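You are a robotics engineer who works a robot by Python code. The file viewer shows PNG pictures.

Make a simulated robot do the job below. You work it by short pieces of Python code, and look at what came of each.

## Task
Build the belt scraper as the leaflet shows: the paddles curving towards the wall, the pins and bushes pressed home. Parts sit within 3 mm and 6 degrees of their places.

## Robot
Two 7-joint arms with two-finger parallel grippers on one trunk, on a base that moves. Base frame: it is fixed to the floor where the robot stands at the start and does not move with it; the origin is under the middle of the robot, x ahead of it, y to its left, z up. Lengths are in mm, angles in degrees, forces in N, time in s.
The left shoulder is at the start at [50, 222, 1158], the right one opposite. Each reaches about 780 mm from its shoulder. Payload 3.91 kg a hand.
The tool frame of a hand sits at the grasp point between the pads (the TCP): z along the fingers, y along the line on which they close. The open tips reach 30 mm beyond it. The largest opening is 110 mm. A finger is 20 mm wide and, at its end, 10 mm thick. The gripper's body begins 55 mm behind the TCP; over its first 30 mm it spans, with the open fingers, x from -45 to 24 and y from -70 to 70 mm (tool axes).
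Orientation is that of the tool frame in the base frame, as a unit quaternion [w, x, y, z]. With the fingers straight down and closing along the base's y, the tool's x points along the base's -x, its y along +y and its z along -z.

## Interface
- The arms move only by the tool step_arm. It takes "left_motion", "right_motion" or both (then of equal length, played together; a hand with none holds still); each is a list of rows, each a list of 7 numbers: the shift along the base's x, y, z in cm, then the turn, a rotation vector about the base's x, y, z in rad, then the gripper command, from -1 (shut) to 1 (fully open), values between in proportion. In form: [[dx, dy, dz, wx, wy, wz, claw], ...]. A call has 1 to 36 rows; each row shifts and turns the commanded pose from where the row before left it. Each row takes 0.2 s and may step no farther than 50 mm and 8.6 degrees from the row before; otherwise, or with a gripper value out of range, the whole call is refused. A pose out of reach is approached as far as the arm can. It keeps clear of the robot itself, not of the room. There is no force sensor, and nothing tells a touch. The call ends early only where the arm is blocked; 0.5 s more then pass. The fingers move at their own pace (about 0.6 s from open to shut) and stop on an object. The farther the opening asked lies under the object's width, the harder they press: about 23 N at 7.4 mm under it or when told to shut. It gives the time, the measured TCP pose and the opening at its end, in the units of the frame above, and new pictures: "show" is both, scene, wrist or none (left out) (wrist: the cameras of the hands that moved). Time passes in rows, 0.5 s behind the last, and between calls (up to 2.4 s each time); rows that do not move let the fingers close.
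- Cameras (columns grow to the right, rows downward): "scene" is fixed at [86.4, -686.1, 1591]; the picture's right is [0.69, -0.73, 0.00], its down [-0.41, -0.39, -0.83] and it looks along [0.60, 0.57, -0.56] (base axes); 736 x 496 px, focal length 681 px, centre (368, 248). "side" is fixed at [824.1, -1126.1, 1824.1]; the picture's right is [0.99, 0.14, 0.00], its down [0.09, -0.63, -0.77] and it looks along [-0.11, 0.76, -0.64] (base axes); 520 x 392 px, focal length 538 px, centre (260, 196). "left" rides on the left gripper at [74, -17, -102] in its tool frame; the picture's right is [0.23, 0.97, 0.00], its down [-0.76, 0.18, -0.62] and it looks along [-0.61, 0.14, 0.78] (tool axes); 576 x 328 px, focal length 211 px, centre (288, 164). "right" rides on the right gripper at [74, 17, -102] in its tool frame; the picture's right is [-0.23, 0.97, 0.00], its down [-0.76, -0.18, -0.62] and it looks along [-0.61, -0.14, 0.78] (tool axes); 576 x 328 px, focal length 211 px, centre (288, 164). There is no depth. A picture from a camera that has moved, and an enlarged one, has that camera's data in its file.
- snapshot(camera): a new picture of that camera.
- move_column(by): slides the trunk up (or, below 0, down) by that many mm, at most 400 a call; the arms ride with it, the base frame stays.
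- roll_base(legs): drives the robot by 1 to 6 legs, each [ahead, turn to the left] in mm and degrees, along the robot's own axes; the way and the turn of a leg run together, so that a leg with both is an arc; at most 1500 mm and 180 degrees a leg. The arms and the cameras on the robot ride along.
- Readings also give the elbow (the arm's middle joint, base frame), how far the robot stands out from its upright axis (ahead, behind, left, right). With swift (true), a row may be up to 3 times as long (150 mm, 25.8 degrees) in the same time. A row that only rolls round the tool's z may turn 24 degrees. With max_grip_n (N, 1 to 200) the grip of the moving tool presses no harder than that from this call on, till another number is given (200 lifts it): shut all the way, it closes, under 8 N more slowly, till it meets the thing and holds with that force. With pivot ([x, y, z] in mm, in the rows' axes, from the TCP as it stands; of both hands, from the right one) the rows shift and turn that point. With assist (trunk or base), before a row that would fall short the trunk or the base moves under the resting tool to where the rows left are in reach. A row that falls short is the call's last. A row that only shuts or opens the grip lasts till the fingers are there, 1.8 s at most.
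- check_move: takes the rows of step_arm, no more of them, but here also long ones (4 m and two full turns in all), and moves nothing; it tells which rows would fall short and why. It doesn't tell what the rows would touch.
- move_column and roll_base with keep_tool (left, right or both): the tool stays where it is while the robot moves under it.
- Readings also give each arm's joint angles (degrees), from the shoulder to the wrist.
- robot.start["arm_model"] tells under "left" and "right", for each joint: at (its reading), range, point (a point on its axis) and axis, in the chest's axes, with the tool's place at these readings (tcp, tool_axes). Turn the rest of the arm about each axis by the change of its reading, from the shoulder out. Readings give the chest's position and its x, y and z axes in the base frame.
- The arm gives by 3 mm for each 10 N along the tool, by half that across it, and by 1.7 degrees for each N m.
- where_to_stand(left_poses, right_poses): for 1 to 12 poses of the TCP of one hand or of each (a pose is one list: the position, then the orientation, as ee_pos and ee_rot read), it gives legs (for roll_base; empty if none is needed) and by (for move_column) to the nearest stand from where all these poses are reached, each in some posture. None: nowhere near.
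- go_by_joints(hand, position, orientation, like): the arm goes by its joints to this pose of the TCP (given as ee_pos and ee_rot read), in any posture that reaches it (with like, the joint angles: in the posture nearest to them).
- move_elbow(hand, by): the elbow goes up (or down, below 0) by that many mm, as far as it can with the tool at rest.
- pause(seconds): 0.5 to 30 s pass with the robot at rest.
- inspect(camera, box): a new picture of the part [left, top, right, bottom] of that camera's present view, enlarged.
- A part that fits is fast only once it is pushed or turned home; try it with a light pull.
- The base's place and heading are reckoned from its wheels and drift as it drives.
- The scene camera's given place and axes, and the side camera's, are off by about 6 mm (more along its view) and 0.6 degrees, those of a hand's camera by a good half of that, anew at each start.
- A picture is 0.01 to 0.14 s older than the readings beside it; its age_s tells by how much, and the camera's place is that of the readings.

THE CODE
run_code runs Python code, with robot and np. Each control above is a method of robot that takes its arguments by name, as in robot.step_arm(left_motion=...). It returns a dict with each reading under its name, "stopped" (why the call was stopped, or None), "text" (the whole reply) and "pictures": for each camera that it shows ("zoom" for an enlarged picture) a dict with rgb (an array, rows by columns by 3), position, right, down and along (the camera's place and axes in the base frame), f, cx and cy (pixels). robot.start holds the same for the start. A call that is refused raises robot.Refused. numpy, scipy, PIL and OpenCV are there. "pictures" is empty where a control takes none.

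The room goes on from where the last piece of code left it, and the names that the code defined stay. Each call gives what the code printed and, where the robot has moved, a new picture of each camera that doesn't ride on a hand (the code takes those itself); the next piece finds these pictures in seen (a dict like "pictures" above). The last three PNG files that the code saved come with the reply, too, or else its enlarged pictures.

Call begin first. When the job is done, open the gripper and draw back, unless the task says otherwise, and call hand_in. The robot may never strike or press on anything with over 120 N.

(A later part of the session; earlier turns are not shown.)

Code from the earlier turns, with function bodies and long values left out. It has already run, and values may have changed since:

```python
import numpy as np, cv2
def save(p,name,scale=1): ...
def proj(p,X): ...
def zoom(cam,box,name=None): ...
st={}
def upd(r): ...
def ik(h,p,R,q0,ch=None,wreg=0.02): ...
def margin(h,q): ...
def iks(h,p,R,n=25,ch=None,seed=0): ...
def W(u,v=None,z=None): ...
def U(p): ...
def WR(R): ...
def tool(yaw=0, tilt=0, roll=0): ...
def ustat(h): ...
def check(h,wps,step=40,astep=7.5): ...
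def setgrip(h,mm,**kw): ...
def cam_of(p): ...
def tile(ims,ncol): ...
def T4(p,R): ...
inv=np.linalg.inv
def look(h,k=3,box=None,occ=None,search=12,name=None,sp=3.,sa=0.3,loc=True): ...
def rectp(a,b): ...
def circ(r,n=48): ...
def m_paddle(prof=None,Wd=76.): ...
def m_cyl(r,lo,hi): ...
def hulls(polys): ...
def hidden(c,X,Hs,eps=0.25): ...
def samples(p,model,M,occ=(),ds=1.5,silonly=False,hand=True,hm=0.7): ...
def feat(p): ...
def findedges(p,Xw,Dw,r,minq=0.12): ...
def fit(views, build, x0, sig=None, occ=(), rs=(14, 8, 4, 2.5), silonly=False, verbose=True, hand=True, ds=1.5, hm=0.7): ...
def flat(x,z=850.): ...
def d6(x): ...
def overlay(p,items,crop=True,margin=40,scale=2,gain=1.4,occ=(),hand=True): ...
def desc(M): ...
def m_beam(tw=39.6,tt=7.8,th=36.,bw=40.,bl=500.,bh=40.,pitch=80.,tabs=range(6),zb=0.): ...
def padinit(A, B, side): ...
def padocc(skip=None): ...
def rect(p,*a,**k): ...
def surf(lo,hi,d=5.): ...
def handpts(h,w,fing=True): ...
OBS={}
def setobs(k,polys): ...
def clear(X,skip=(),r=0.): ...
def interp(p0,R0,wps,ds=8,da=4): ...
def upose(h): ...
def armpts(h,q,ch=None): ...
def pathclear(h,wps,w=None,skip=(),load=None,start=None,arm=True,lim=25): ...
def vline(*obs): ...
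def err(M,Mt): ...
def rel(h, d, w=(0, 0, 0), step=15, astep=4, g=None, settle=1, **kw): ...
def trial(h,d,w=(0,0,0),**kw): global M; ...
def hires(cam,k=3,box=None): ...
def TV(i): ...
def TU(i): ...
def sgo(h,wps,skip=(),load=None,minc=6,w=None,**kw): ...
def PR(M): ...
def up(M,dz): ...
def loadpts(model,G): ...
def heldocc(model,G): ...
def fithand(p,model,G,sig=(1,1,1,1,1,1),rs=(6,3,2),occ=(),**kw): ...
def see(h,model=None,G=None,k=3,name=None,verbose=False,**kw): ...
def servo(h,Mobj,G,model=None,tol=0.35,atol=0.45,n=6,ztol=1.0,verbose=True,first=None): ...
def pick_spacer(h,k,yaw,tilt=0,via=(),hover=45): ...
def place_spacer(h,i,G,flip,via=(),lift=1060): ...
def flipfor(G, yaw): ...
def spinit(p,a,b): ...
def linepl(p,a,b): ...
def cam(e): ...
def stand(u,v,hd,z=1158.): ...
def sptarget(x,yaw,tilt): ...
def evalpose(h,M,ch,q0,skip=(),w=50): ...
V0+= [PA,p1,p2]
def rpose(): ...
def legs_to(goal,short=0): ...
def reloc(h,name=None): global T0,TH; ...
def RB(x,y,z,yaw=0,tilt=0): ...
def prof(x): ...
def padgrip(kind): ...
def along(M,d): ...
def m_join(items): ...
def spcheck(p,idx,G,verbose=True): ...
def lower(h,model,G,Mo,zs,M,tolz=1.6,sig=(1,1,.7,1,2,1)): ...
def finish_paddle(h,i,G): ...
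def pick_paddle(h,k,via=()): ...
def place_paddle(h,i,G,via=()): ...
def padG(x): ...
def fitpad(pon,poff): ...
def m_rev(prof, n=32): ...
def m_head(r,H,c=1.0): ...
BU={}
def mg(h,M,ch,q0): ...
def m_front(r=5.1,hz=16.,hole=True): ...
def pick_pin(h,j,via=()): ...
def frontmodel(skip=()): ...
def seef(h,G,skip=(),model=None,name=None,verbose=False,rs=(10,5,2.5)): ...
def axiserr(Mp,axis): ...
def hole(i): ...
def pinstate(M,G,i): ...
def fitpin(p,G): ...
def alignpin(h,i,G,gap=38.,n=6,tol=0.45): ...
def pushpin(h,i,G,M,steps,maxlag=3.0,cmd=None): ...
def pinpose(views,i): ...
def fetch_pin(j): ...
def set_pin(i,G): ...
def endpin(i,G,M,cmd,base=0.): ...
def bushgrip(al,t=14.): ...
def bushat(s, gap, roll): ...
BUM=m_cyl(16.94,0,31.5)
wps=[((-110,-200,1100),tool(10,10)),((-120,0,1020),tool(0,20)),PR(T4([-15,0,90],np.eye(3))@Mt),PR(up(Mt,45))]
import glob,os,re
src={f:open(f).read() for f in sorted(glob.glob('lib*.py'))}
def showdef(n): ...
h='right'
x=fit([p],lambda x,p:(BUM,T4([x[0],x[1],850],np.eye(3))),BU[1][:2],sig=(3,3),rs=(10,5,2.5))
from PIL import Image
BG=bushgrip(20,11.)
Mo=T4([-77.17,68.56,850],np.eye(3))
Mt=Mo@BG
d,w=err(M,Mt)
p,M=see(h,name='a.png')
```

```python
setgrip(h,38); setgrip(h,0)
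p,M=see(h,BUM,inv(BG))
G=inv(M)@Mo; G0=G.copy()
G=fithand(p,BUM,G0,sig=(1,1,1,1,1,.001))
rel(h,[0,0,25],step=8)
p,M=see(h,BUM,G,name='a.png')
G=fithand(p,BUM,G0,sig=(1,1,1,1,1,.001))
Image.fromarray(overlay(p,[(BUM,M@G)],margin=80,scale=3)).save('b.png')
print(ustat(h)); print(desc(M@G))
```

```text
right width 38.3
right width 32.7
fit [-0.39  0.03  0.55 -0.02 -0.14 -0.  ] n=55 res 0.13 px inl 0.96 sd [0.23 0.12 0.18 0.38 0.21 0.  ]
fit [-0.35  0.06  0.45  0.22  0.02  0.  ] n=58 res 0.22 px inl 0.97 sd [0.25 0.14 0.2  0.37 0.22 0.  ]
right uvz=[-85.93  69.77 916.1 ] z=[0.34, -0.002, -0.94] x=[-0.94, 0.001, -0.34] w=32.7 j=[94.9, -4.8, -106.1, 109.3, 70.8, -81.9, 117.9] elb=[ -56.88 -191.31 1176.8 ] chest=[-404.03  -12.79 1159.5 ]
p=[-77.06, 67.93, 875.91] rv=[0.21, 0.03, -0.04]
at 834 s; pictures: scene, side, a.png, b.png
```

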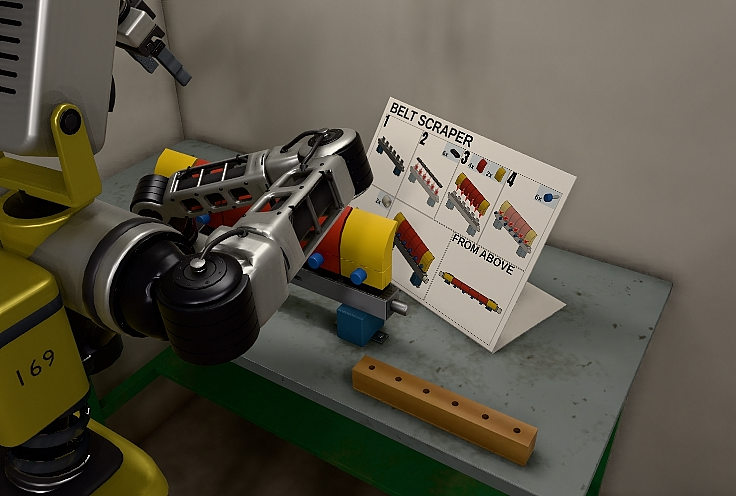

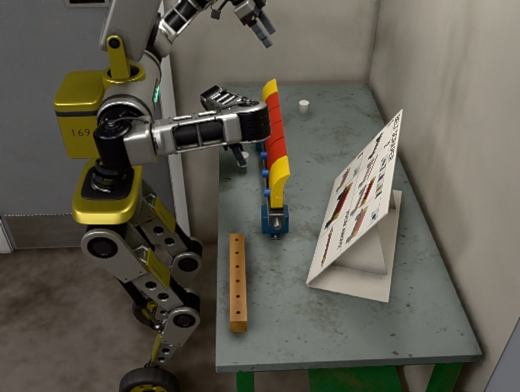

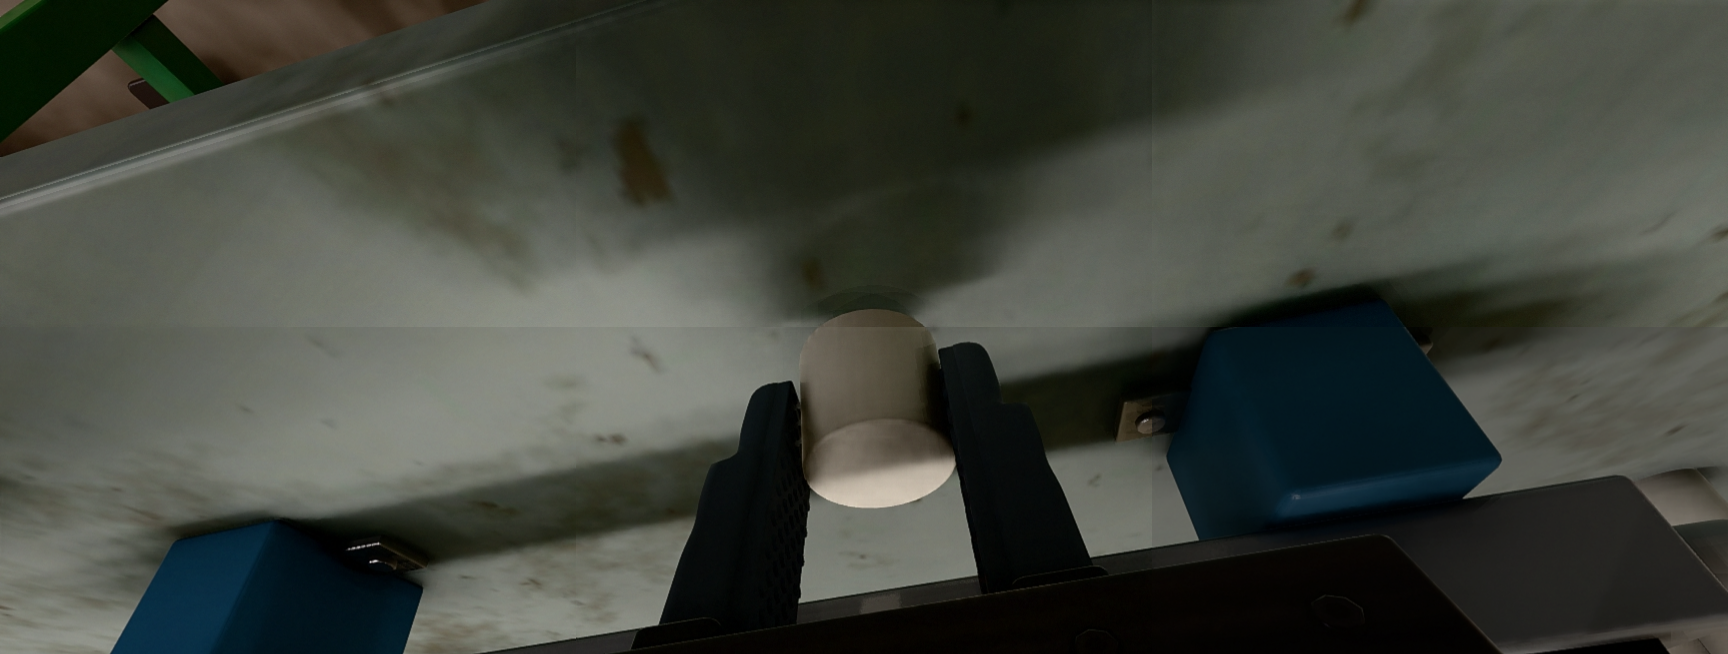

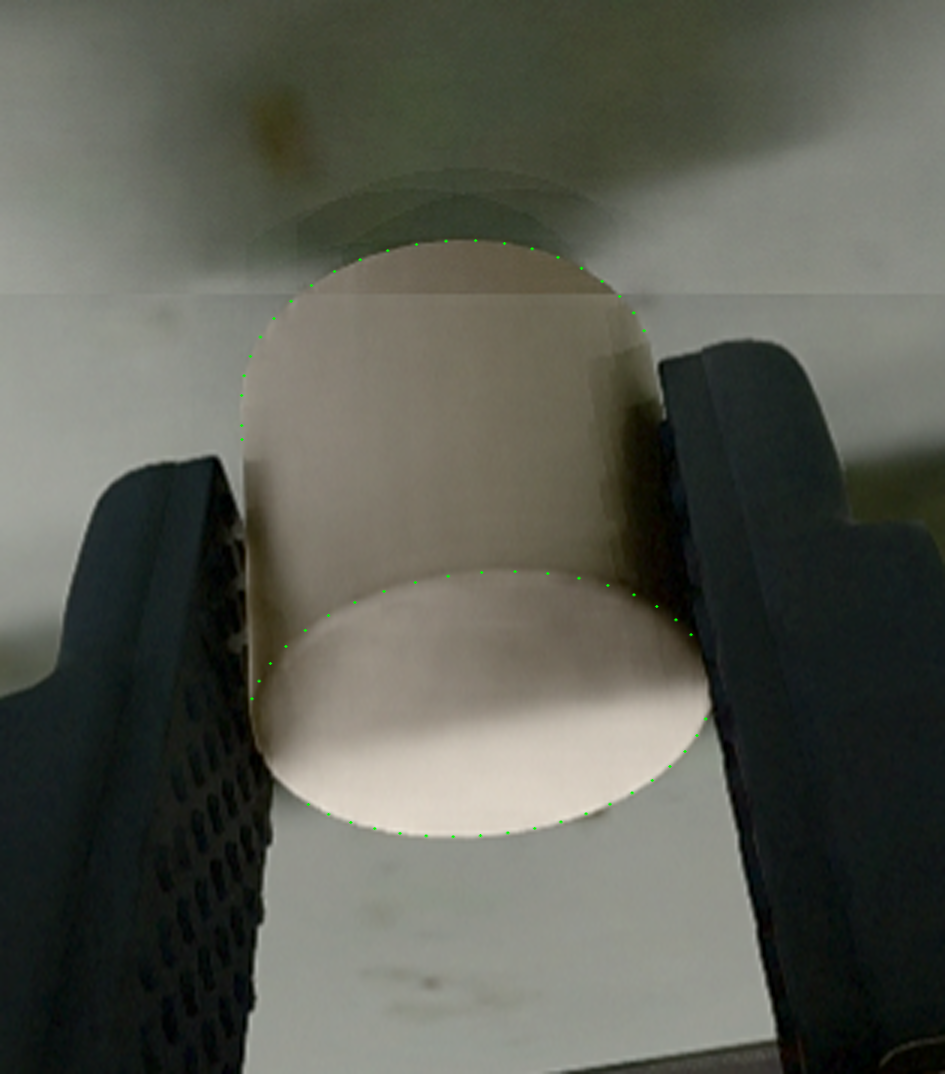

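```python
GB={}; GB[h]=G.copy(); OBS.pop('bush1',None)
L=loadpts(BUM,G)
sgo(h,[PR(T4([-15,0,90],np.eye(3))@Mt),((-120,0,1020),tool(0,20)),((-110,-200,1100),tool(10,10))],load=L)
for n in ('tool','ik','iks','evalpose','stand','RB','armpts'): showdef(n)
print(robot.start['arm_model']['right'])
```

```text
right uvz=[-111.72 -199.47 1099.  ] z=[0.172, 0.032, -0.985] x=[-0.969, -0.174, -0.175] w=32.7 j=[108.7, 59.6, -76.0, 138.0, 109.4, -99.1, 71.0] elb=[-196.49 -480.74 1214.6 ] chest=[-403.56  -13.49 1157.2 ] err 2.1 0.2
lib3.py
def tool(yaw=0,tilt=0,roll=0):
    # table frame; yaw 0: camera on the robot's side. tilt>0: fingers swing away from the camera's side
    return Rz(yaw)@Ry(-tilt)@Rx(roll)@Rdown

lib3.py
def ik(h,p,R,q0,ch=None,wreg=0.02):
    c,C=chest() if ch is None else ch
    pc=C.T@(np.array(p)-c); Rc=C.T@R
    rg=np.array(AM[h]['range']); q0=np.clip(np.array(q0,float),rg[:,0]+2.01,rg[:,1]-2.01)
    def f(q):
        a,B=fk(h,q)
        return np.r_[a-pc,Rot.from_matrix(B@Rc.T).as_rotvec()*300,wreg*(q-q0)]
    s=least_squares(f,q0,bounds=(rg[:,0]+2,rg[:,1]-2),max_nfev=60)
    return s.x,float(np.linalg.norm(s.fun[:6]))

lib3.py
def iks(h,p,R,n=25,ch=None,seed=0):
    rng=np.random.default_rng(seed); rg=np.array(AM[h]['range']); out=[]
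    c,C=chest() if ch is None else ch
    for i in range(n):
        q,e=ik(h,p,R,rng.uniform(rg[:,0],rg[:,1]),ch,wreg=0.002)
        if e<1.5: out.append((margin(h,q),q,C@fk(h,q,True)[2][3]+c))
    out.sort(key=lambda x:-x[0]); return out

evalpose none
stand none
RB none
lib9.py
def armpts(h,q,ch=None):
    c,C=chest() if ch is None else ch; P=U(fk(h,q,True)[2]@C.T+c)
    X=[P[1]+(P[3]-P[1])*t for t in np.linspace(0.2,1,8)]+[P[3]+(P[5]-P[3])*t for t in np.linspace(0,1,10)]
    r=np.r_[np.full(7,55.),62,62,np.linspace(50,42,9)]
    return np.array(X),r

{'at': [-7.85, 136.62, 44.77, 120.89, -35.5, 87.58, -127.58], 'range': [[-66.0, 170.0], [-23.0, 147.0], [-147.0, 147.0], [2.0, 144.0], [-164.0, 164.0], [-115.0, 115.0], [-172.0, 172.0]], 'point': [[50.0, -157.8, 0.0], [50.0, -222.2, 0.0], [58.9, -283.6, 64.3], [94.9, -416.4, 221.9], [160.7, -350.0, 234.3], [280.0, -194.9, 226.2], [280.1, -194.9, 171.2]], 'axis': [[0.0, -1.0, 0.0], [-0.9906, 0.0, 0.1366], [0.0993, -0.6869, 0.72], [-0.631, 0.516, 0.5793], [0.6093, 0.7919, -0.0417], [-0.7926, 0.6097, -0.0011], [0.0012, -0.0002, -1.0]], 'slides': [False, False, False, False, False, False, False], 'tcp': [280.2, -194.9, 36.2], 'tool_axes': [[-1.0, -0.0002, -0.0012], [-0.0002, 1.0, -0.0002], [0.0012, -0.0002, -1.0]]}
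at 837 s; pictures: scene, side
```

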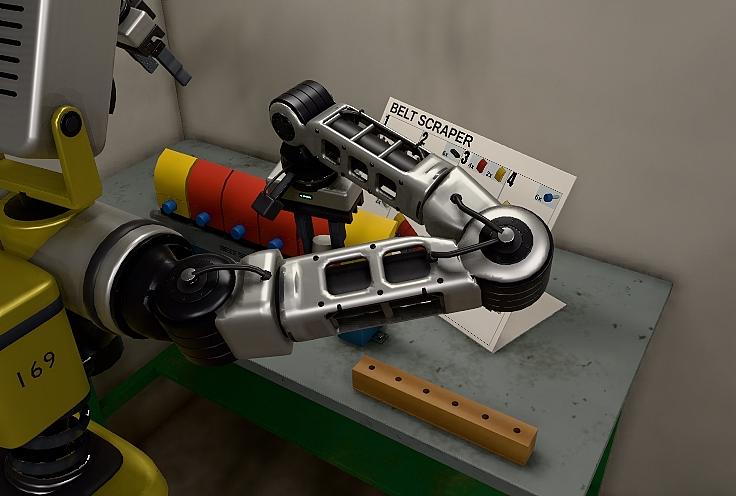

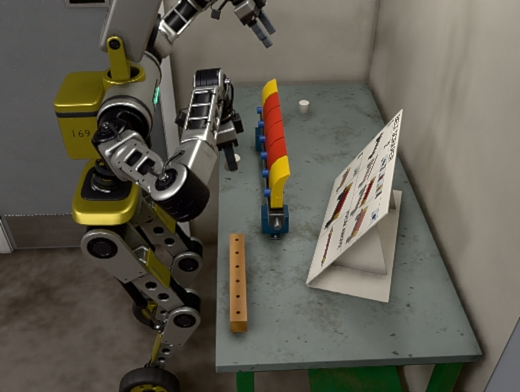

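```python
def tracepath(h,wps,every=3):
    p0,R0=upose(h); q=np.array(st[h+'_joint angles'],float); Ms=interp(np.array(p0,float),R0,wps); mm=1e9; worst=0
    for i,M in enumerate(Ms):
        if i%every and i!=len(Ms)-1: continue
        q,e=ik(h,W(M[:3,3]),WR(M[:3,:3]),q); mm=min(mm,margin(h,q)); worst=max(worst,e)
    return np.round(q),round(mm,1),round(worst,1)
for roll in (0,20,40,-20):
    Mi=bushat(-1,45,roll)@inv(G)
    Mh=up(T4([-20,-30,0],np.eye(3))@Mi,110)
    wps=[((-60,-300,1110),slerp(tool(10,10),Mi[:3,:3],0.3)) if 'slerp' in globals() else ((-60,-300,1110),tool(-20,-5)),PR(Mh),PR(Mi)]
    print(roll,desc(Mi),tracepath(h,wps),pathclear(h,wps,load=L)); print('   ',check(h,wps)['text'][:400])
    for m,q,e in iks(h,W(Mi[:3,3]),WR(Mi[:3,:3]),n=12)[:4]: print('    ',round(m),np.round(q),np.round(U(e)))
```

```text
0 p=[0.63, -334.2, 939.3] rv=[-83.33, -83.92, -58.36] (array([ 69.,  75., -93.,  80., 162., -78.,  69.]), 2.0, 0.0) {'beam': 15.3}
    every row is in reach
     34 [  40.   72.  -54.   80.  -30.   81. -103.] [-275. -514. 1084.]
     33 [  35.   71.  -48.   80.  -32.   82. -102.] [-278. -512. 1076.]
     14 [  99.   71. -133.   80.   -4.   76. -121.] [-241. -512. 1160.]
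     12 [ 16.  47.   3.  80. -64. 103. -83.] [-278. -452.  966.]
20 p=[-2.58, -334.2, 938.91] rv=[-75.72, -97.77, -75.73] (array([ 53.,  79., -77.,  85., 162., -71.,  50.]), 2.0, 0.1) {'beam': 15.3}
    every row is in reach
     43 [  36.   77.  -55.   85.  -24.   72. -126.] [-295. -522. 1098.]
     42 [  30.   76.  -47.   85.  -26.   73. -124.] [-298. -521. 1090.]
     21 [   8.   48.    7.   85.  -62.   94. -102.] [-305. -458.  965.]
     20 [  95.   77. -127.   85.   -5.   69. -139.] [-269. -522. 1152.]
40 p=[-5.47, -334.2, 937.44] rv=[-65.25, -110.71, -93.2] (array([ 121.,   93., -145.,  101.,  162.,  -59.,   33.]), 2.0, 49.0) {'beam': 15.3, 'block': 23.2}
    right hand would fall short: row 17, 18, 19 (row 17: joint 3, 5 at its end (1 is at the shoulder); short by 16.0 mm and 0.0 degrees; another posture of the arm reaches the last pose; with assist the robot looks for a place from which the rows are in reach)
     34 [ -0.  55.   4.  89. 129. -81.  53.] [-333. -481.  989.]
     22 [  23.   79.  -46.   89.  -18.   66. -150.] [-312. -525. 1100.]
     22 [   3.   42.   16.   89.  -65.   93. -120.] [-321. -438.  941.]
     21 [  27.   80.  -51.   89.  -16.   66. -151.] [-310. -526. 1104.]
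-20 p=[3.78, -334.2, 938.57] rv=[-88.36, -69.41, -41.21] (array([ 71.,  70., -95.,  72., 162., -86.,  87.]), 2.0, 0.0) {'beam': 15.3}
    every row is in reach
     24 [ 43.  67. -55.  72. -33.  91. -83.] [-253. -502. 1069.]
     8 [ 100.   64. -139.   72.    1.   84. -106.] [-207. -496. 1166.]
     7 [ 23.  47.  -5.  72. -62. 108. -67.] [-254. -451.  976.]
     2 [ 23.  42.   2.  72. -68. 113. -65.] [-248. -435.  961.]
at 837 s; pictures: scene, side
```

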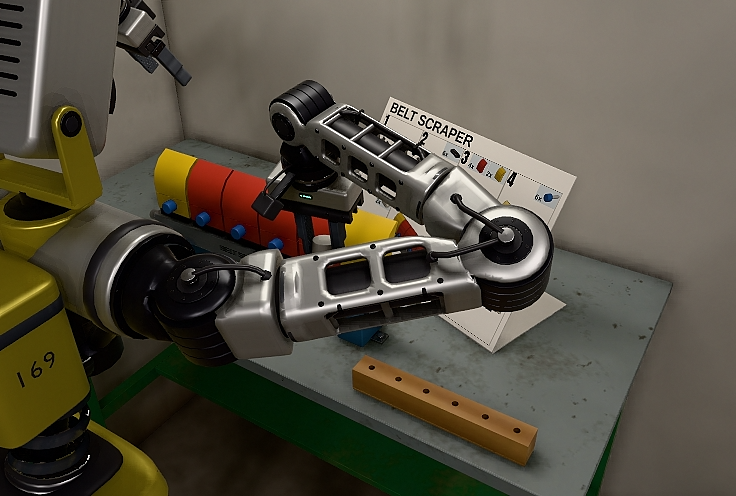

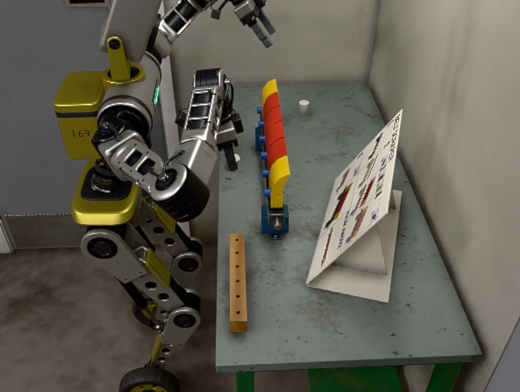

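```python
Mi=bushat(-1,45,0)@inv(G)
Mh=up(T4([-20,-30,0],np.eye(3))@Mi,110)
wps=[((-60,-300,1110),tool(-20,-5)),PR(Mh)]
print(pathclear(h,wps,load=L,lim=60))
sgo(h,wps,load=L)
p,M=see(h,BUM,G,name='a.png',verbose=True)
print(desc(M)); G1=fithand(p,BUM,G,sig=(1,1,1,1,1,.001))
```

```text
{'pad0': 40.3, 'pad1': 49.5}
right uvz=[ -18.38 -364.85 1046.8 ] z=[-0.003, 0.937, -0.348] x=[0.0, 0.348, 0.937] w=32.7 j=[80.7, 84.4, -88.2, 85.2, 159.6, -86.7, 83.3] elb=[-303.66 -527.95 1149.9 ] chest=[-403.48  -12.08 1159.  ] err 2.8 0.5
loc n=309 res 0.05 shift [ 0.26 -1.12 -1.18  0.05  0.09  0.12] sd [0.25 0.11 0.26]
p=[-17.23, -366.71, 1047.97] rv=[-83.74, -84.13, -58.04]
fit [-0.42  0.09  0.07 -0.48  1.47  0.  ] n=58 res 0.24 px inl 0.97 sd [0.24 0.11 0.21 0.26 0.2  0.  ]
at 841 s; pictures: scene, side, a.png
```

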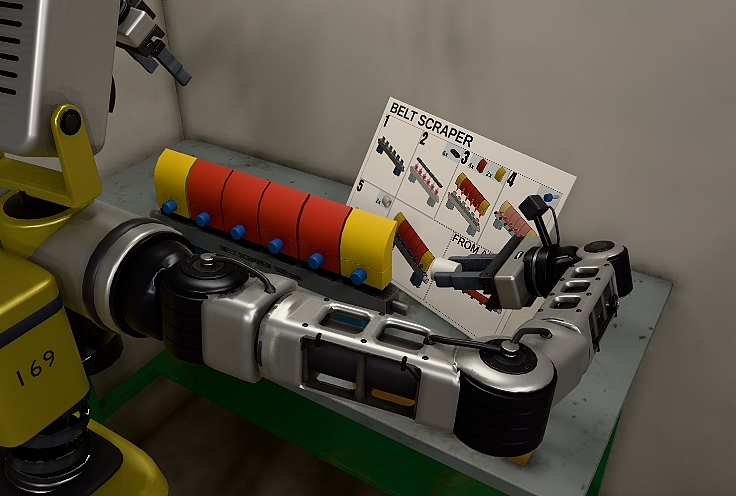

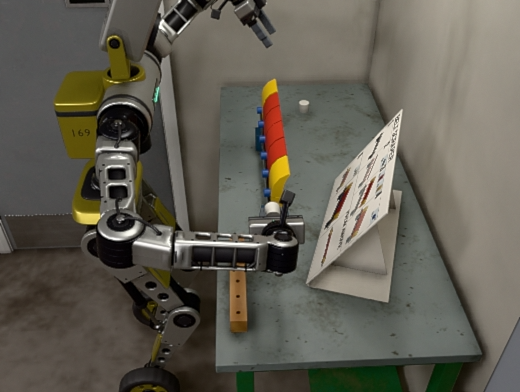

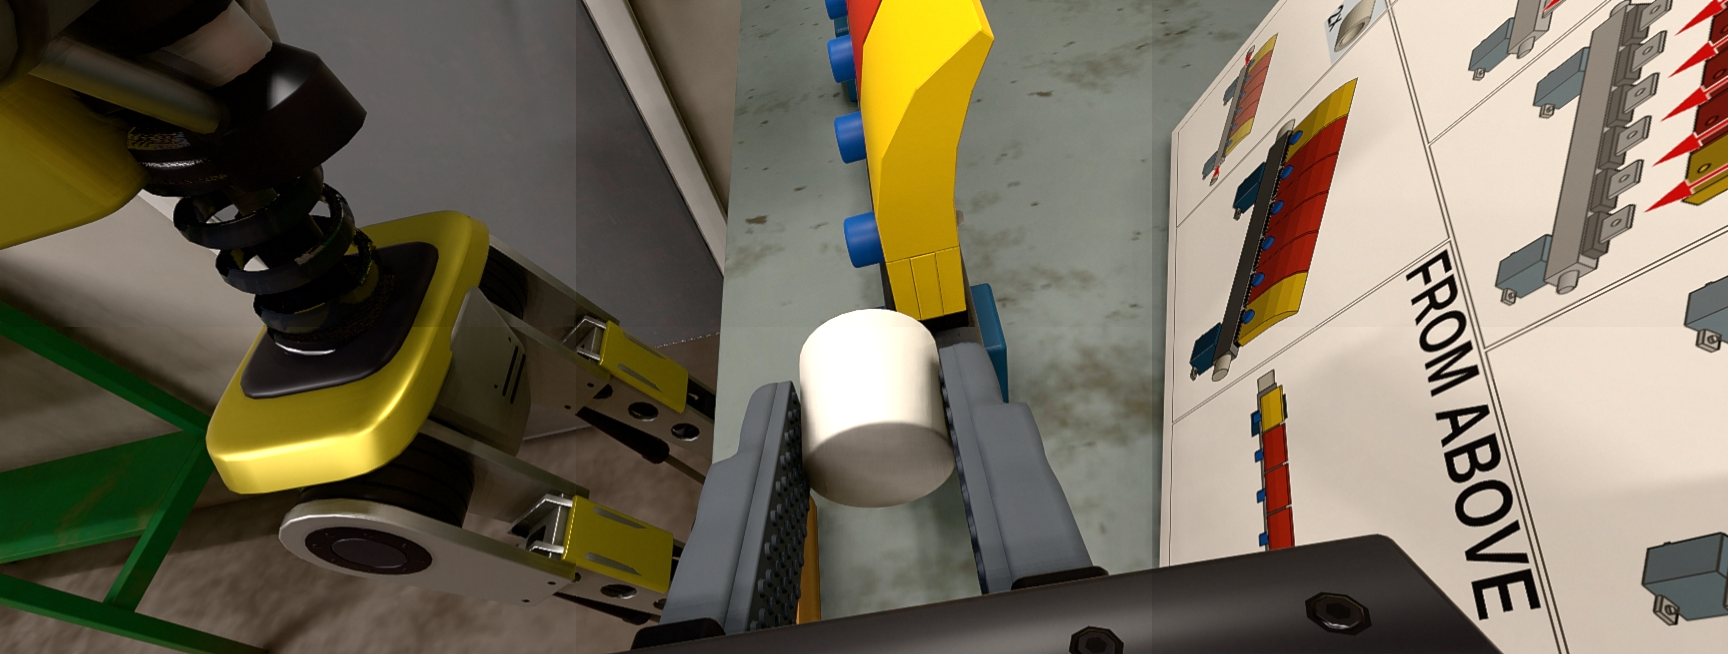

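```python
pl=look('left',k=1,loc=False)
Mb=M@G1; c=proj(pl,Mb[None,:3,3]); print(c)
save(pl,'a.png')
Image.fromarray(tile([overlay(p,[(BUM,M@G)],margin=40,scale=3),overlay(p,[(BUM,M@G1)],margin=40,scale=3)],2)).save('b.png')
for n in ('hires','localise','tcp_of','totable','save','cam_of'): showdef(n)
```

```text
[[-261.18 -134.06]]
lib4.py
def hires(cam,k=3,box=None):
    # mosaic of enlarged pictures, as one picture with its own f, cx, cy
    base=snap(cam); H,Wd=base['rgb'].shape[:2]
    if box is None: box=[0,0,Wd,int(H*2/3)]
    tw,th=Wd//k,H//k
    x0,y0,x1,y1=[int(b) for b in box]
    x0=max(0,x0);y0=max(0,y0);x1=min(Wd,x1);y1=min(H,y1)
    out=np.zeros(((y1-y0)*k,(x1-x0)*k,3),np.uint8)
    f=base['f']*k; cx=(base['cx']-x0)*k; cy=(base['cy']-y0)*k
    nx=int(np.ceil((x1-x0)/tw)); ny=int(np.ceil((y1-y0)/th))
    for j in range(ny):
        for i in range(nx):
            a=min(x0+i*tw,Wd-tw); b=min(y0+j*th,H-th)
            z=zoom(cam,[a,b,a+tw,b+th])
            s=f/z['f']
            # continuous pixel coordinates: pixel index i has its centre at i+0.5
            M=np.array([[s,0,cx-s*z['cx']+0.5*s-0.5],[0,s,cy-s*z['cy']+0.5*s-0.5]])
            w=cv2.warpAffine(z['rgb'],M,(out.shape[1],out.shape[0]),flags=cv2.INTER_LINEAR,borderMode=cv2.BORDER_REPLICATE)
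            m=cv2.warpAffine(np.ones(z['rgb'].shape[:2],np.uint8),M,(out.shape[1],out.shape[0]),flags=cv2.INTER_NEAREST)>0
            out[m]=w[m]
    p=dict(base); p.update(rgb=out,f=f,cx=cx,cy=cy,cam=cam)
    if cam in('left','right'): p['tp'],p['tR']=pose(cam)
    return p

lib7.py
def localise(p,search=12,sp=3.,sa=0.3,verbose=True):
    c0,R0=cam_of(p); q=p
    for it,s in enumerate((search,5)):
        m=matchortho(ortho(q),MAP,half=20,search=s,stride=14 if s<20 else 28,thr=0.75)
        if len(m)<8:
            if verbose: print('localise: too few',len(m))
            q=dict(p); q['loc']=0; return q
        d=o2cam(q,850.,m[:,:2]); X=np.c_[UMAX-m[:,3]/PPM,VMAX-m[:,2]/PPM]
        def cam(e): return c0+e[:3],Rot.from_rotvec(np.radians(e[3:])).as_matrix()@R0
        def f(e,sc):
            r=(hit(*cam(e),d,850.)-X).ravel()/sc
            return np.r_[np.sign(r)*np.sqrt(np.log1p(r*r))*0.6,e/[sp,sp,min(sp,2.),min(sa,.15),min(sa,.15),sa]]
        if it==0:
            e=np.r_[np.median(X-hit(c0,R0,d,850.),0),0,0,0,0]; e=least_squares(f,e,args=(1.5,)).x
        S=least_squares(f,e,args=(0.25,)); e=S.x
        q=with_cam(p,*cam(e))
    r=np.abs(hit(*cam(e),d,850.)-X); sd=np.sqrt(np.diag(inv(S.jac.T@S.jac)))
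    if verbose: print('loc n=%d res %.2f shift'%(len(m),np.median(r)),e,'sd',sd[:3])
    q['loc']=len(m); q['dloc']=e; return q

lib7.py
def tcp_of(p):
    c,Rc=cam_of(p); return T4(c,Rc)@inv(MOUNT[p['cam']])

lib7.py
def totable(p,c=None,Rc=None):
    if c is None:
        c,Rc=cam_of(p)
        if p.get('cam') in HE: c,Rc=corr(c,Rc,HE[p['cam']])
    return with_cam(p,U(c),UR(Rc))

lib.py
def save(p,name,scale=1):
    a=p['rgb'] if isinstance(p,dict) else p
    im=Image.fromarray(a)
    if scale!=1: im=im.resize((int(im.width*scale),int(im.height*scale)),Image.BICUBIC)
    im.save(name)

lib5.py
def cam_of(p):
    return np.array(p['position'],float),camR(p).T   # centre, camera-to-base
at 842 s; pictures: scene, side, a.png, b.png
```

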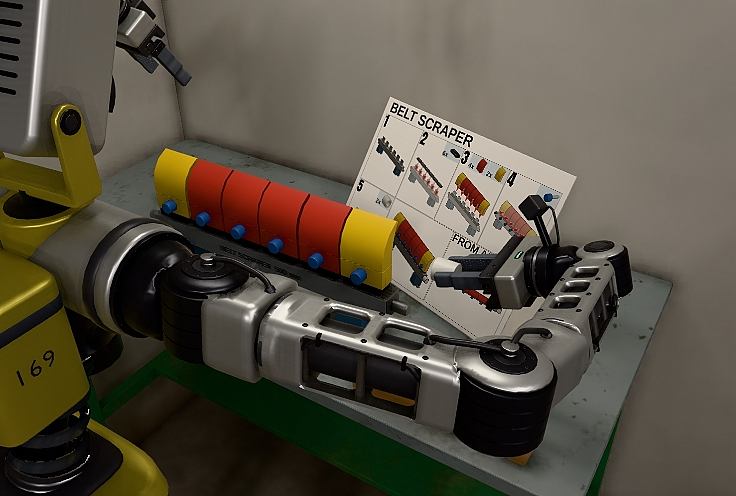

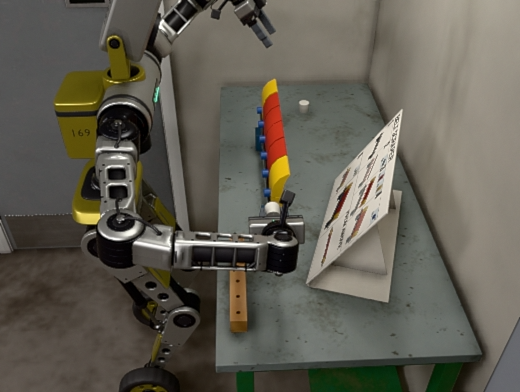

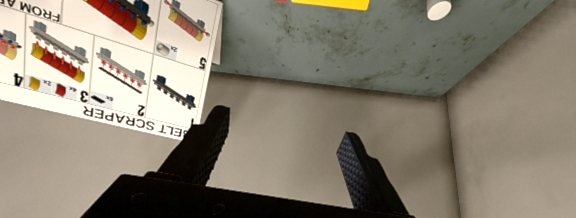

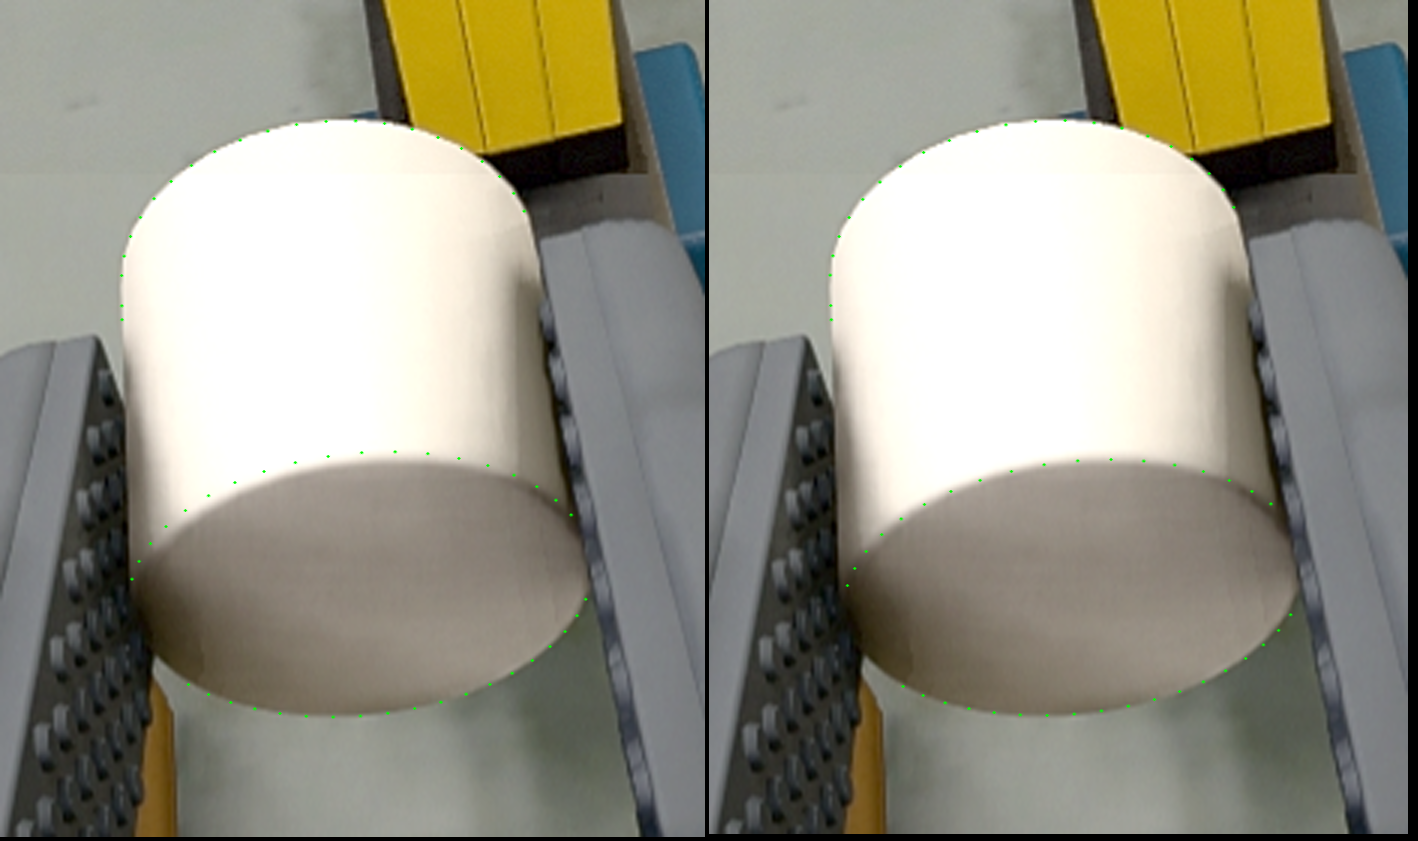

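```python
for wp in ([((-60,40,1200),tool(-45,30)),((-90,-90,1170),tool(-70,30))],[((-60,40,1200),tool(-45,30)),((-80,-40,1170),tool(-70,30))]):
    print(tracepath('left',wp),pathclear('left',wp,lim=60),check('left',wp)['text'][:200])
wp=[((-60,40,1200),tool(-45,30)),((-90,-90,1170),tool(-70,30))]
sgo('left',wp)
pl=look('left',k=2,loc=False,name='a.png')
c=proj(pl,Mb[None,:3,3])[0]/2; print(c)
z=zoom('left',[c[0]-48,c[1]-27,c[0]+48,c[1]+27]); save(z,'b.png',2)
```

```text
(array([107.,  15., -70., 112.,  99., -79.,  32.]), 16.1, 0.0) {} every row is in reach
(array([105.,  25., -68., 117., 102., -81.,  28.]), 16.1, 0.0) {} every row is in reach
left uvz=[ -89.41  -89.82 1169.4 ] z=[0.173, -0.469, -0.866] x=[-0.297, 0.813, -0.5] w=79.9 j=[106.8, 15.4, -69.9, 112.5, 98.9, -80.0, 32.5] elb=[ -76.35  270.25 1248.9 ] chest=[-403.82  -12.73 1159.6 ] err 0.9 0.2
[262.67 143.52]
at 844 s; pictures: scene, side, a.png, b.png
```

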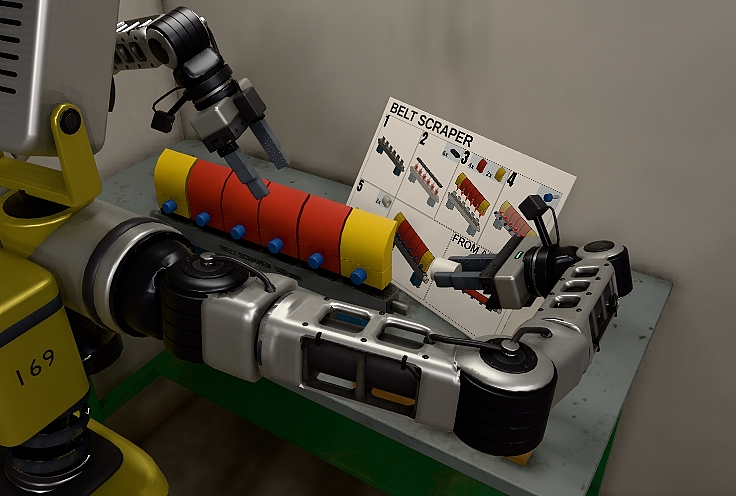

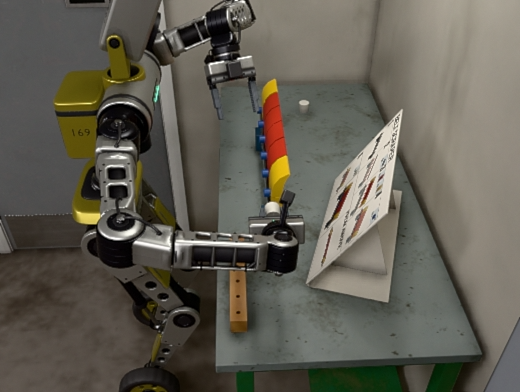

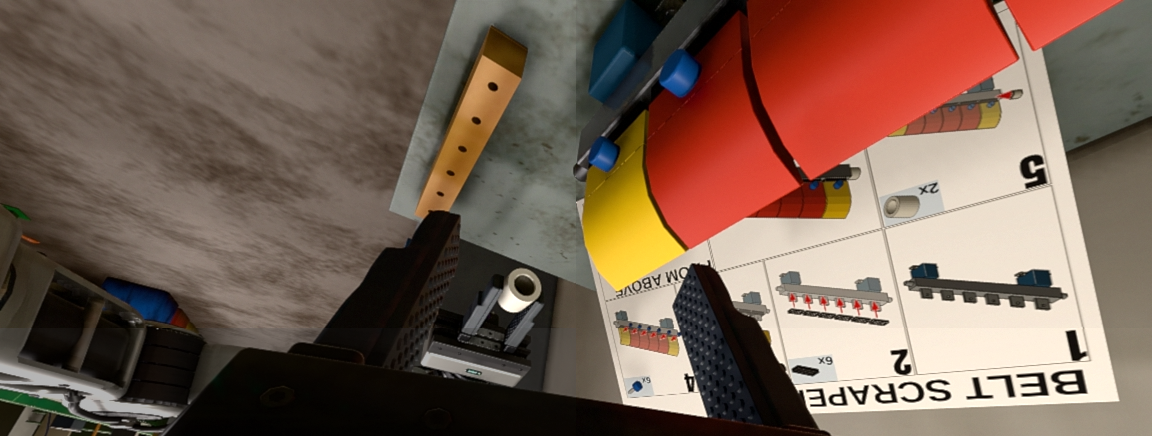

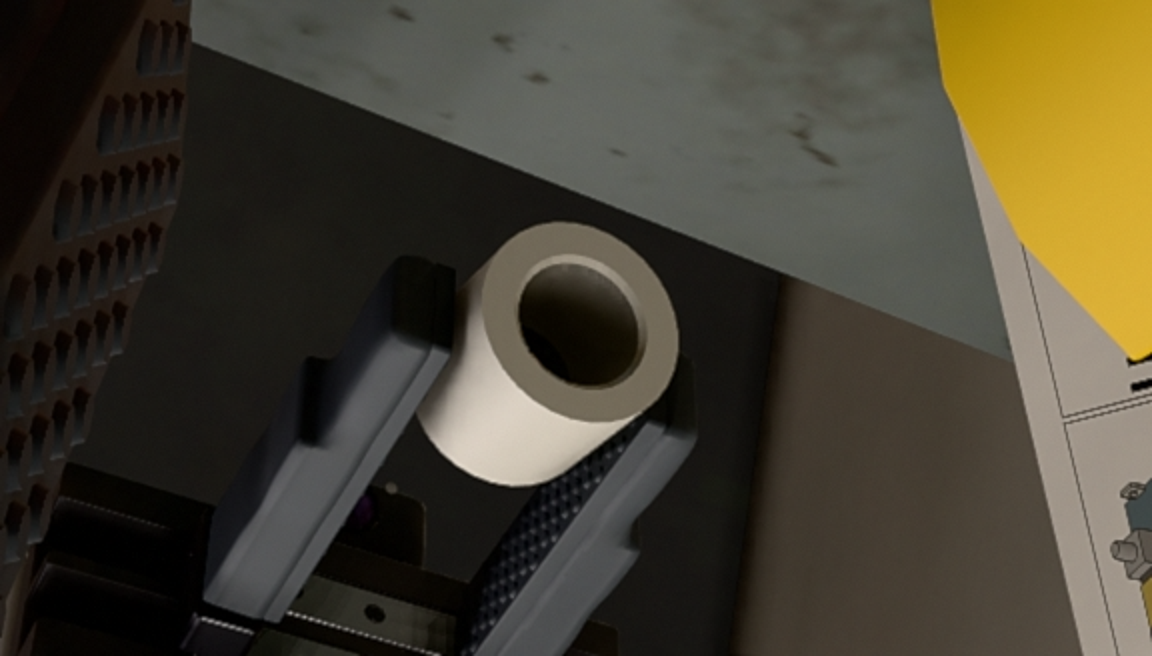

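```python
print(robot.move_elbow(hand='right',by=-30)['text'][:300]); upd(robot.pause(seconds=0.5)); print(ustat(h))
Mi=bushat(-1,48,0)@inv(G)
sgo(h,[PR(up(Mi,50)),PR(up(Mi,0))],load=L)
p,M=see(h,BUM,G,name='a.png',verbose=True)
print(err(M@G,bushat(-1,48,0)))
```

```text
t: 846.3
left_ee_pos: [603.5, 7.4, 1169.4]
left_ee_rot: [0.225, 0.472, 0.843, -0.126]
left_grip_width: 79.9
left_joint angles: [107.7, 15.6, -70.1, 112.1, 99.9, -79.8, 32.3]
left_elbow: [542.4, 363.4, 1248.6]
right_ee_pos: [726.6, -247.9, 1047.3]
right_ee_rot: [-0.443, 0.519, 0.636, 0.36]
right_grip
right uvz=[ -18.  -364.  1047.3] z=[-0.005, 0.939, -0.344] x=[-0.001, 0.344, 0.939] w=32.7 j=[43.4, 82.3, -45.6, 85.1, 154.5, -88.7, 88.0] elb=[-303.74 -525.79 1125.  ] chest=[-403.84  -11.81 1157.3 ]
clear {'beam': 18.3}
right uvz=[   1.89 -336.25  939.  ] z=[-0.003, 0.94, -0.342] x=[-0.0, 0.342, 0.94] w=32.7 j=[36.4, 71.6, -49.2, 79.0, 148.5, -82.6, 78.2] elb=[-275.36 -512.27 1077.2 ] chest=[-403.86  -11.91 1157.4 ] err 1.6 0.3
loc n=209 res 0.05 shift [ 0.89 -0.63 -1.19 -0.06  0.18  0.05] sd [0.32 0.13 0.21]
(array([-1.46,  0.78, -0.6 ]), array([ 0.18, -0.13,  0.04]))
at 848 s; pictures: scene, side, a.png
```

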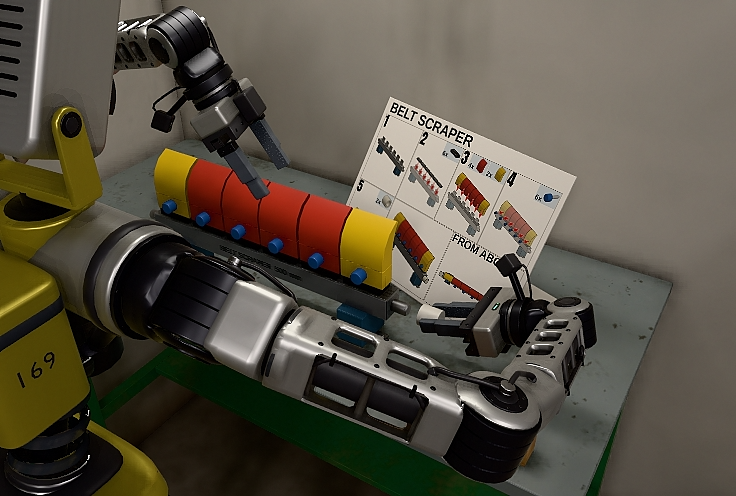

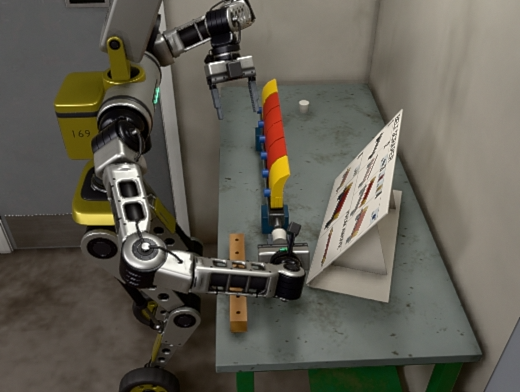

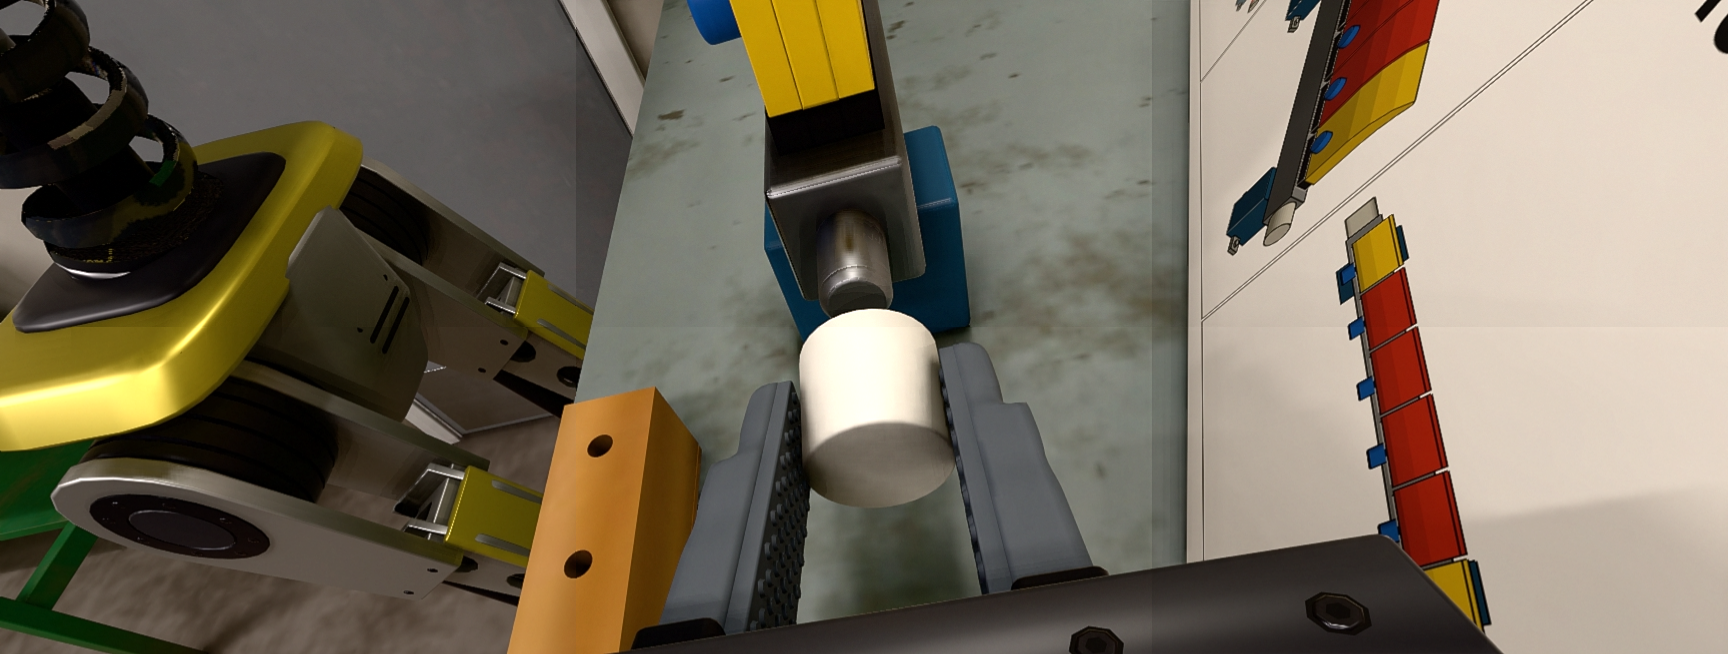

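```python
STUB=m_rev([(10,0),(10,24),(8,27)])
def stubM(s,x=(0,0,0)): return T4(x,np.eye(3))@bushat(s,0,0)
Ms=stubM(-1)
BE=dict(); 
x=fit([p],lambda x,p:(STUB,stubM(-1,x)),np.zeros(3),sig=(1,1,1),occ=heldocc(BUM,G),rs=(5,3,2),ds=1.)
ims=[overlay(p,[(STUB,Ms),(BUM,M@G)],margin=60,scale=3,occ=()),]
z=zoom('scene',[365,275,488,358]); 
Image.fromarray(tile(ims+[z['rgb']],2)).save('a.png')
vs=[]
for k,q in (V0.items() if isinstance(V0,dict) else enumerate(V0)):
    if q.get('cam') not in('left','right'): continue
    for s in (-1,1):
        X,_,_=samples(q,STUB,stubM(s),(),ds=1.5)
        if len(X)>30: vs.append((k,s,len(X),np.round(cam_of(q)[0])))
print(vs)
```

```text
fit [-0.13 -0.27  0.14] n=62 res 0.12 px inl 0.92 sd [0.07 0.55 0.39]
[(0, 1, 64, array([ -77.,  257., 1220.])), (1, -1, 80, array([-121., -221., 1271.])), (2, 1, 79, array([-127.,  161., 1151.])), (3, 1, 33, array([ -26.,  394., 1162.])), (4, 1, 52, array([  -3.,  407., 1175.])), (5, 1, 64, array([ 134.,  337., 1174.])), (6, -1, 76, array([ 168.,  241., 1172.])), (6, 1, 80, array([ 168.,  241., 1172.])), (7, 1, 40, array([ 100.,  378., 1173.])), (9, 1, 79, array([  75.,  150., 1168.])), (10, 1, 80, array([  51.,  122., 1166.])), (11, 1, 64, array([ -78.,  338., 1205.])), (12, -1, 64, array([-135., -292., 1148.])), (13, -1, 80, array([-128., -110., 1146.])), (15, -1, 43, array([ -12., -239., 1168.])), (16, -1, 64, array([ -70., -351., 1161.])), (17, -1, 80, array([ -38., -241., 1162.])), (18, -1, 79, array([  16., -103., 1161.])), (21, -1, 80, array([  -2., -245., 1188.])), (22, -1, 64, array([ -15., -507., 1187.]))]
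at 848 s; pictures: a.png
```

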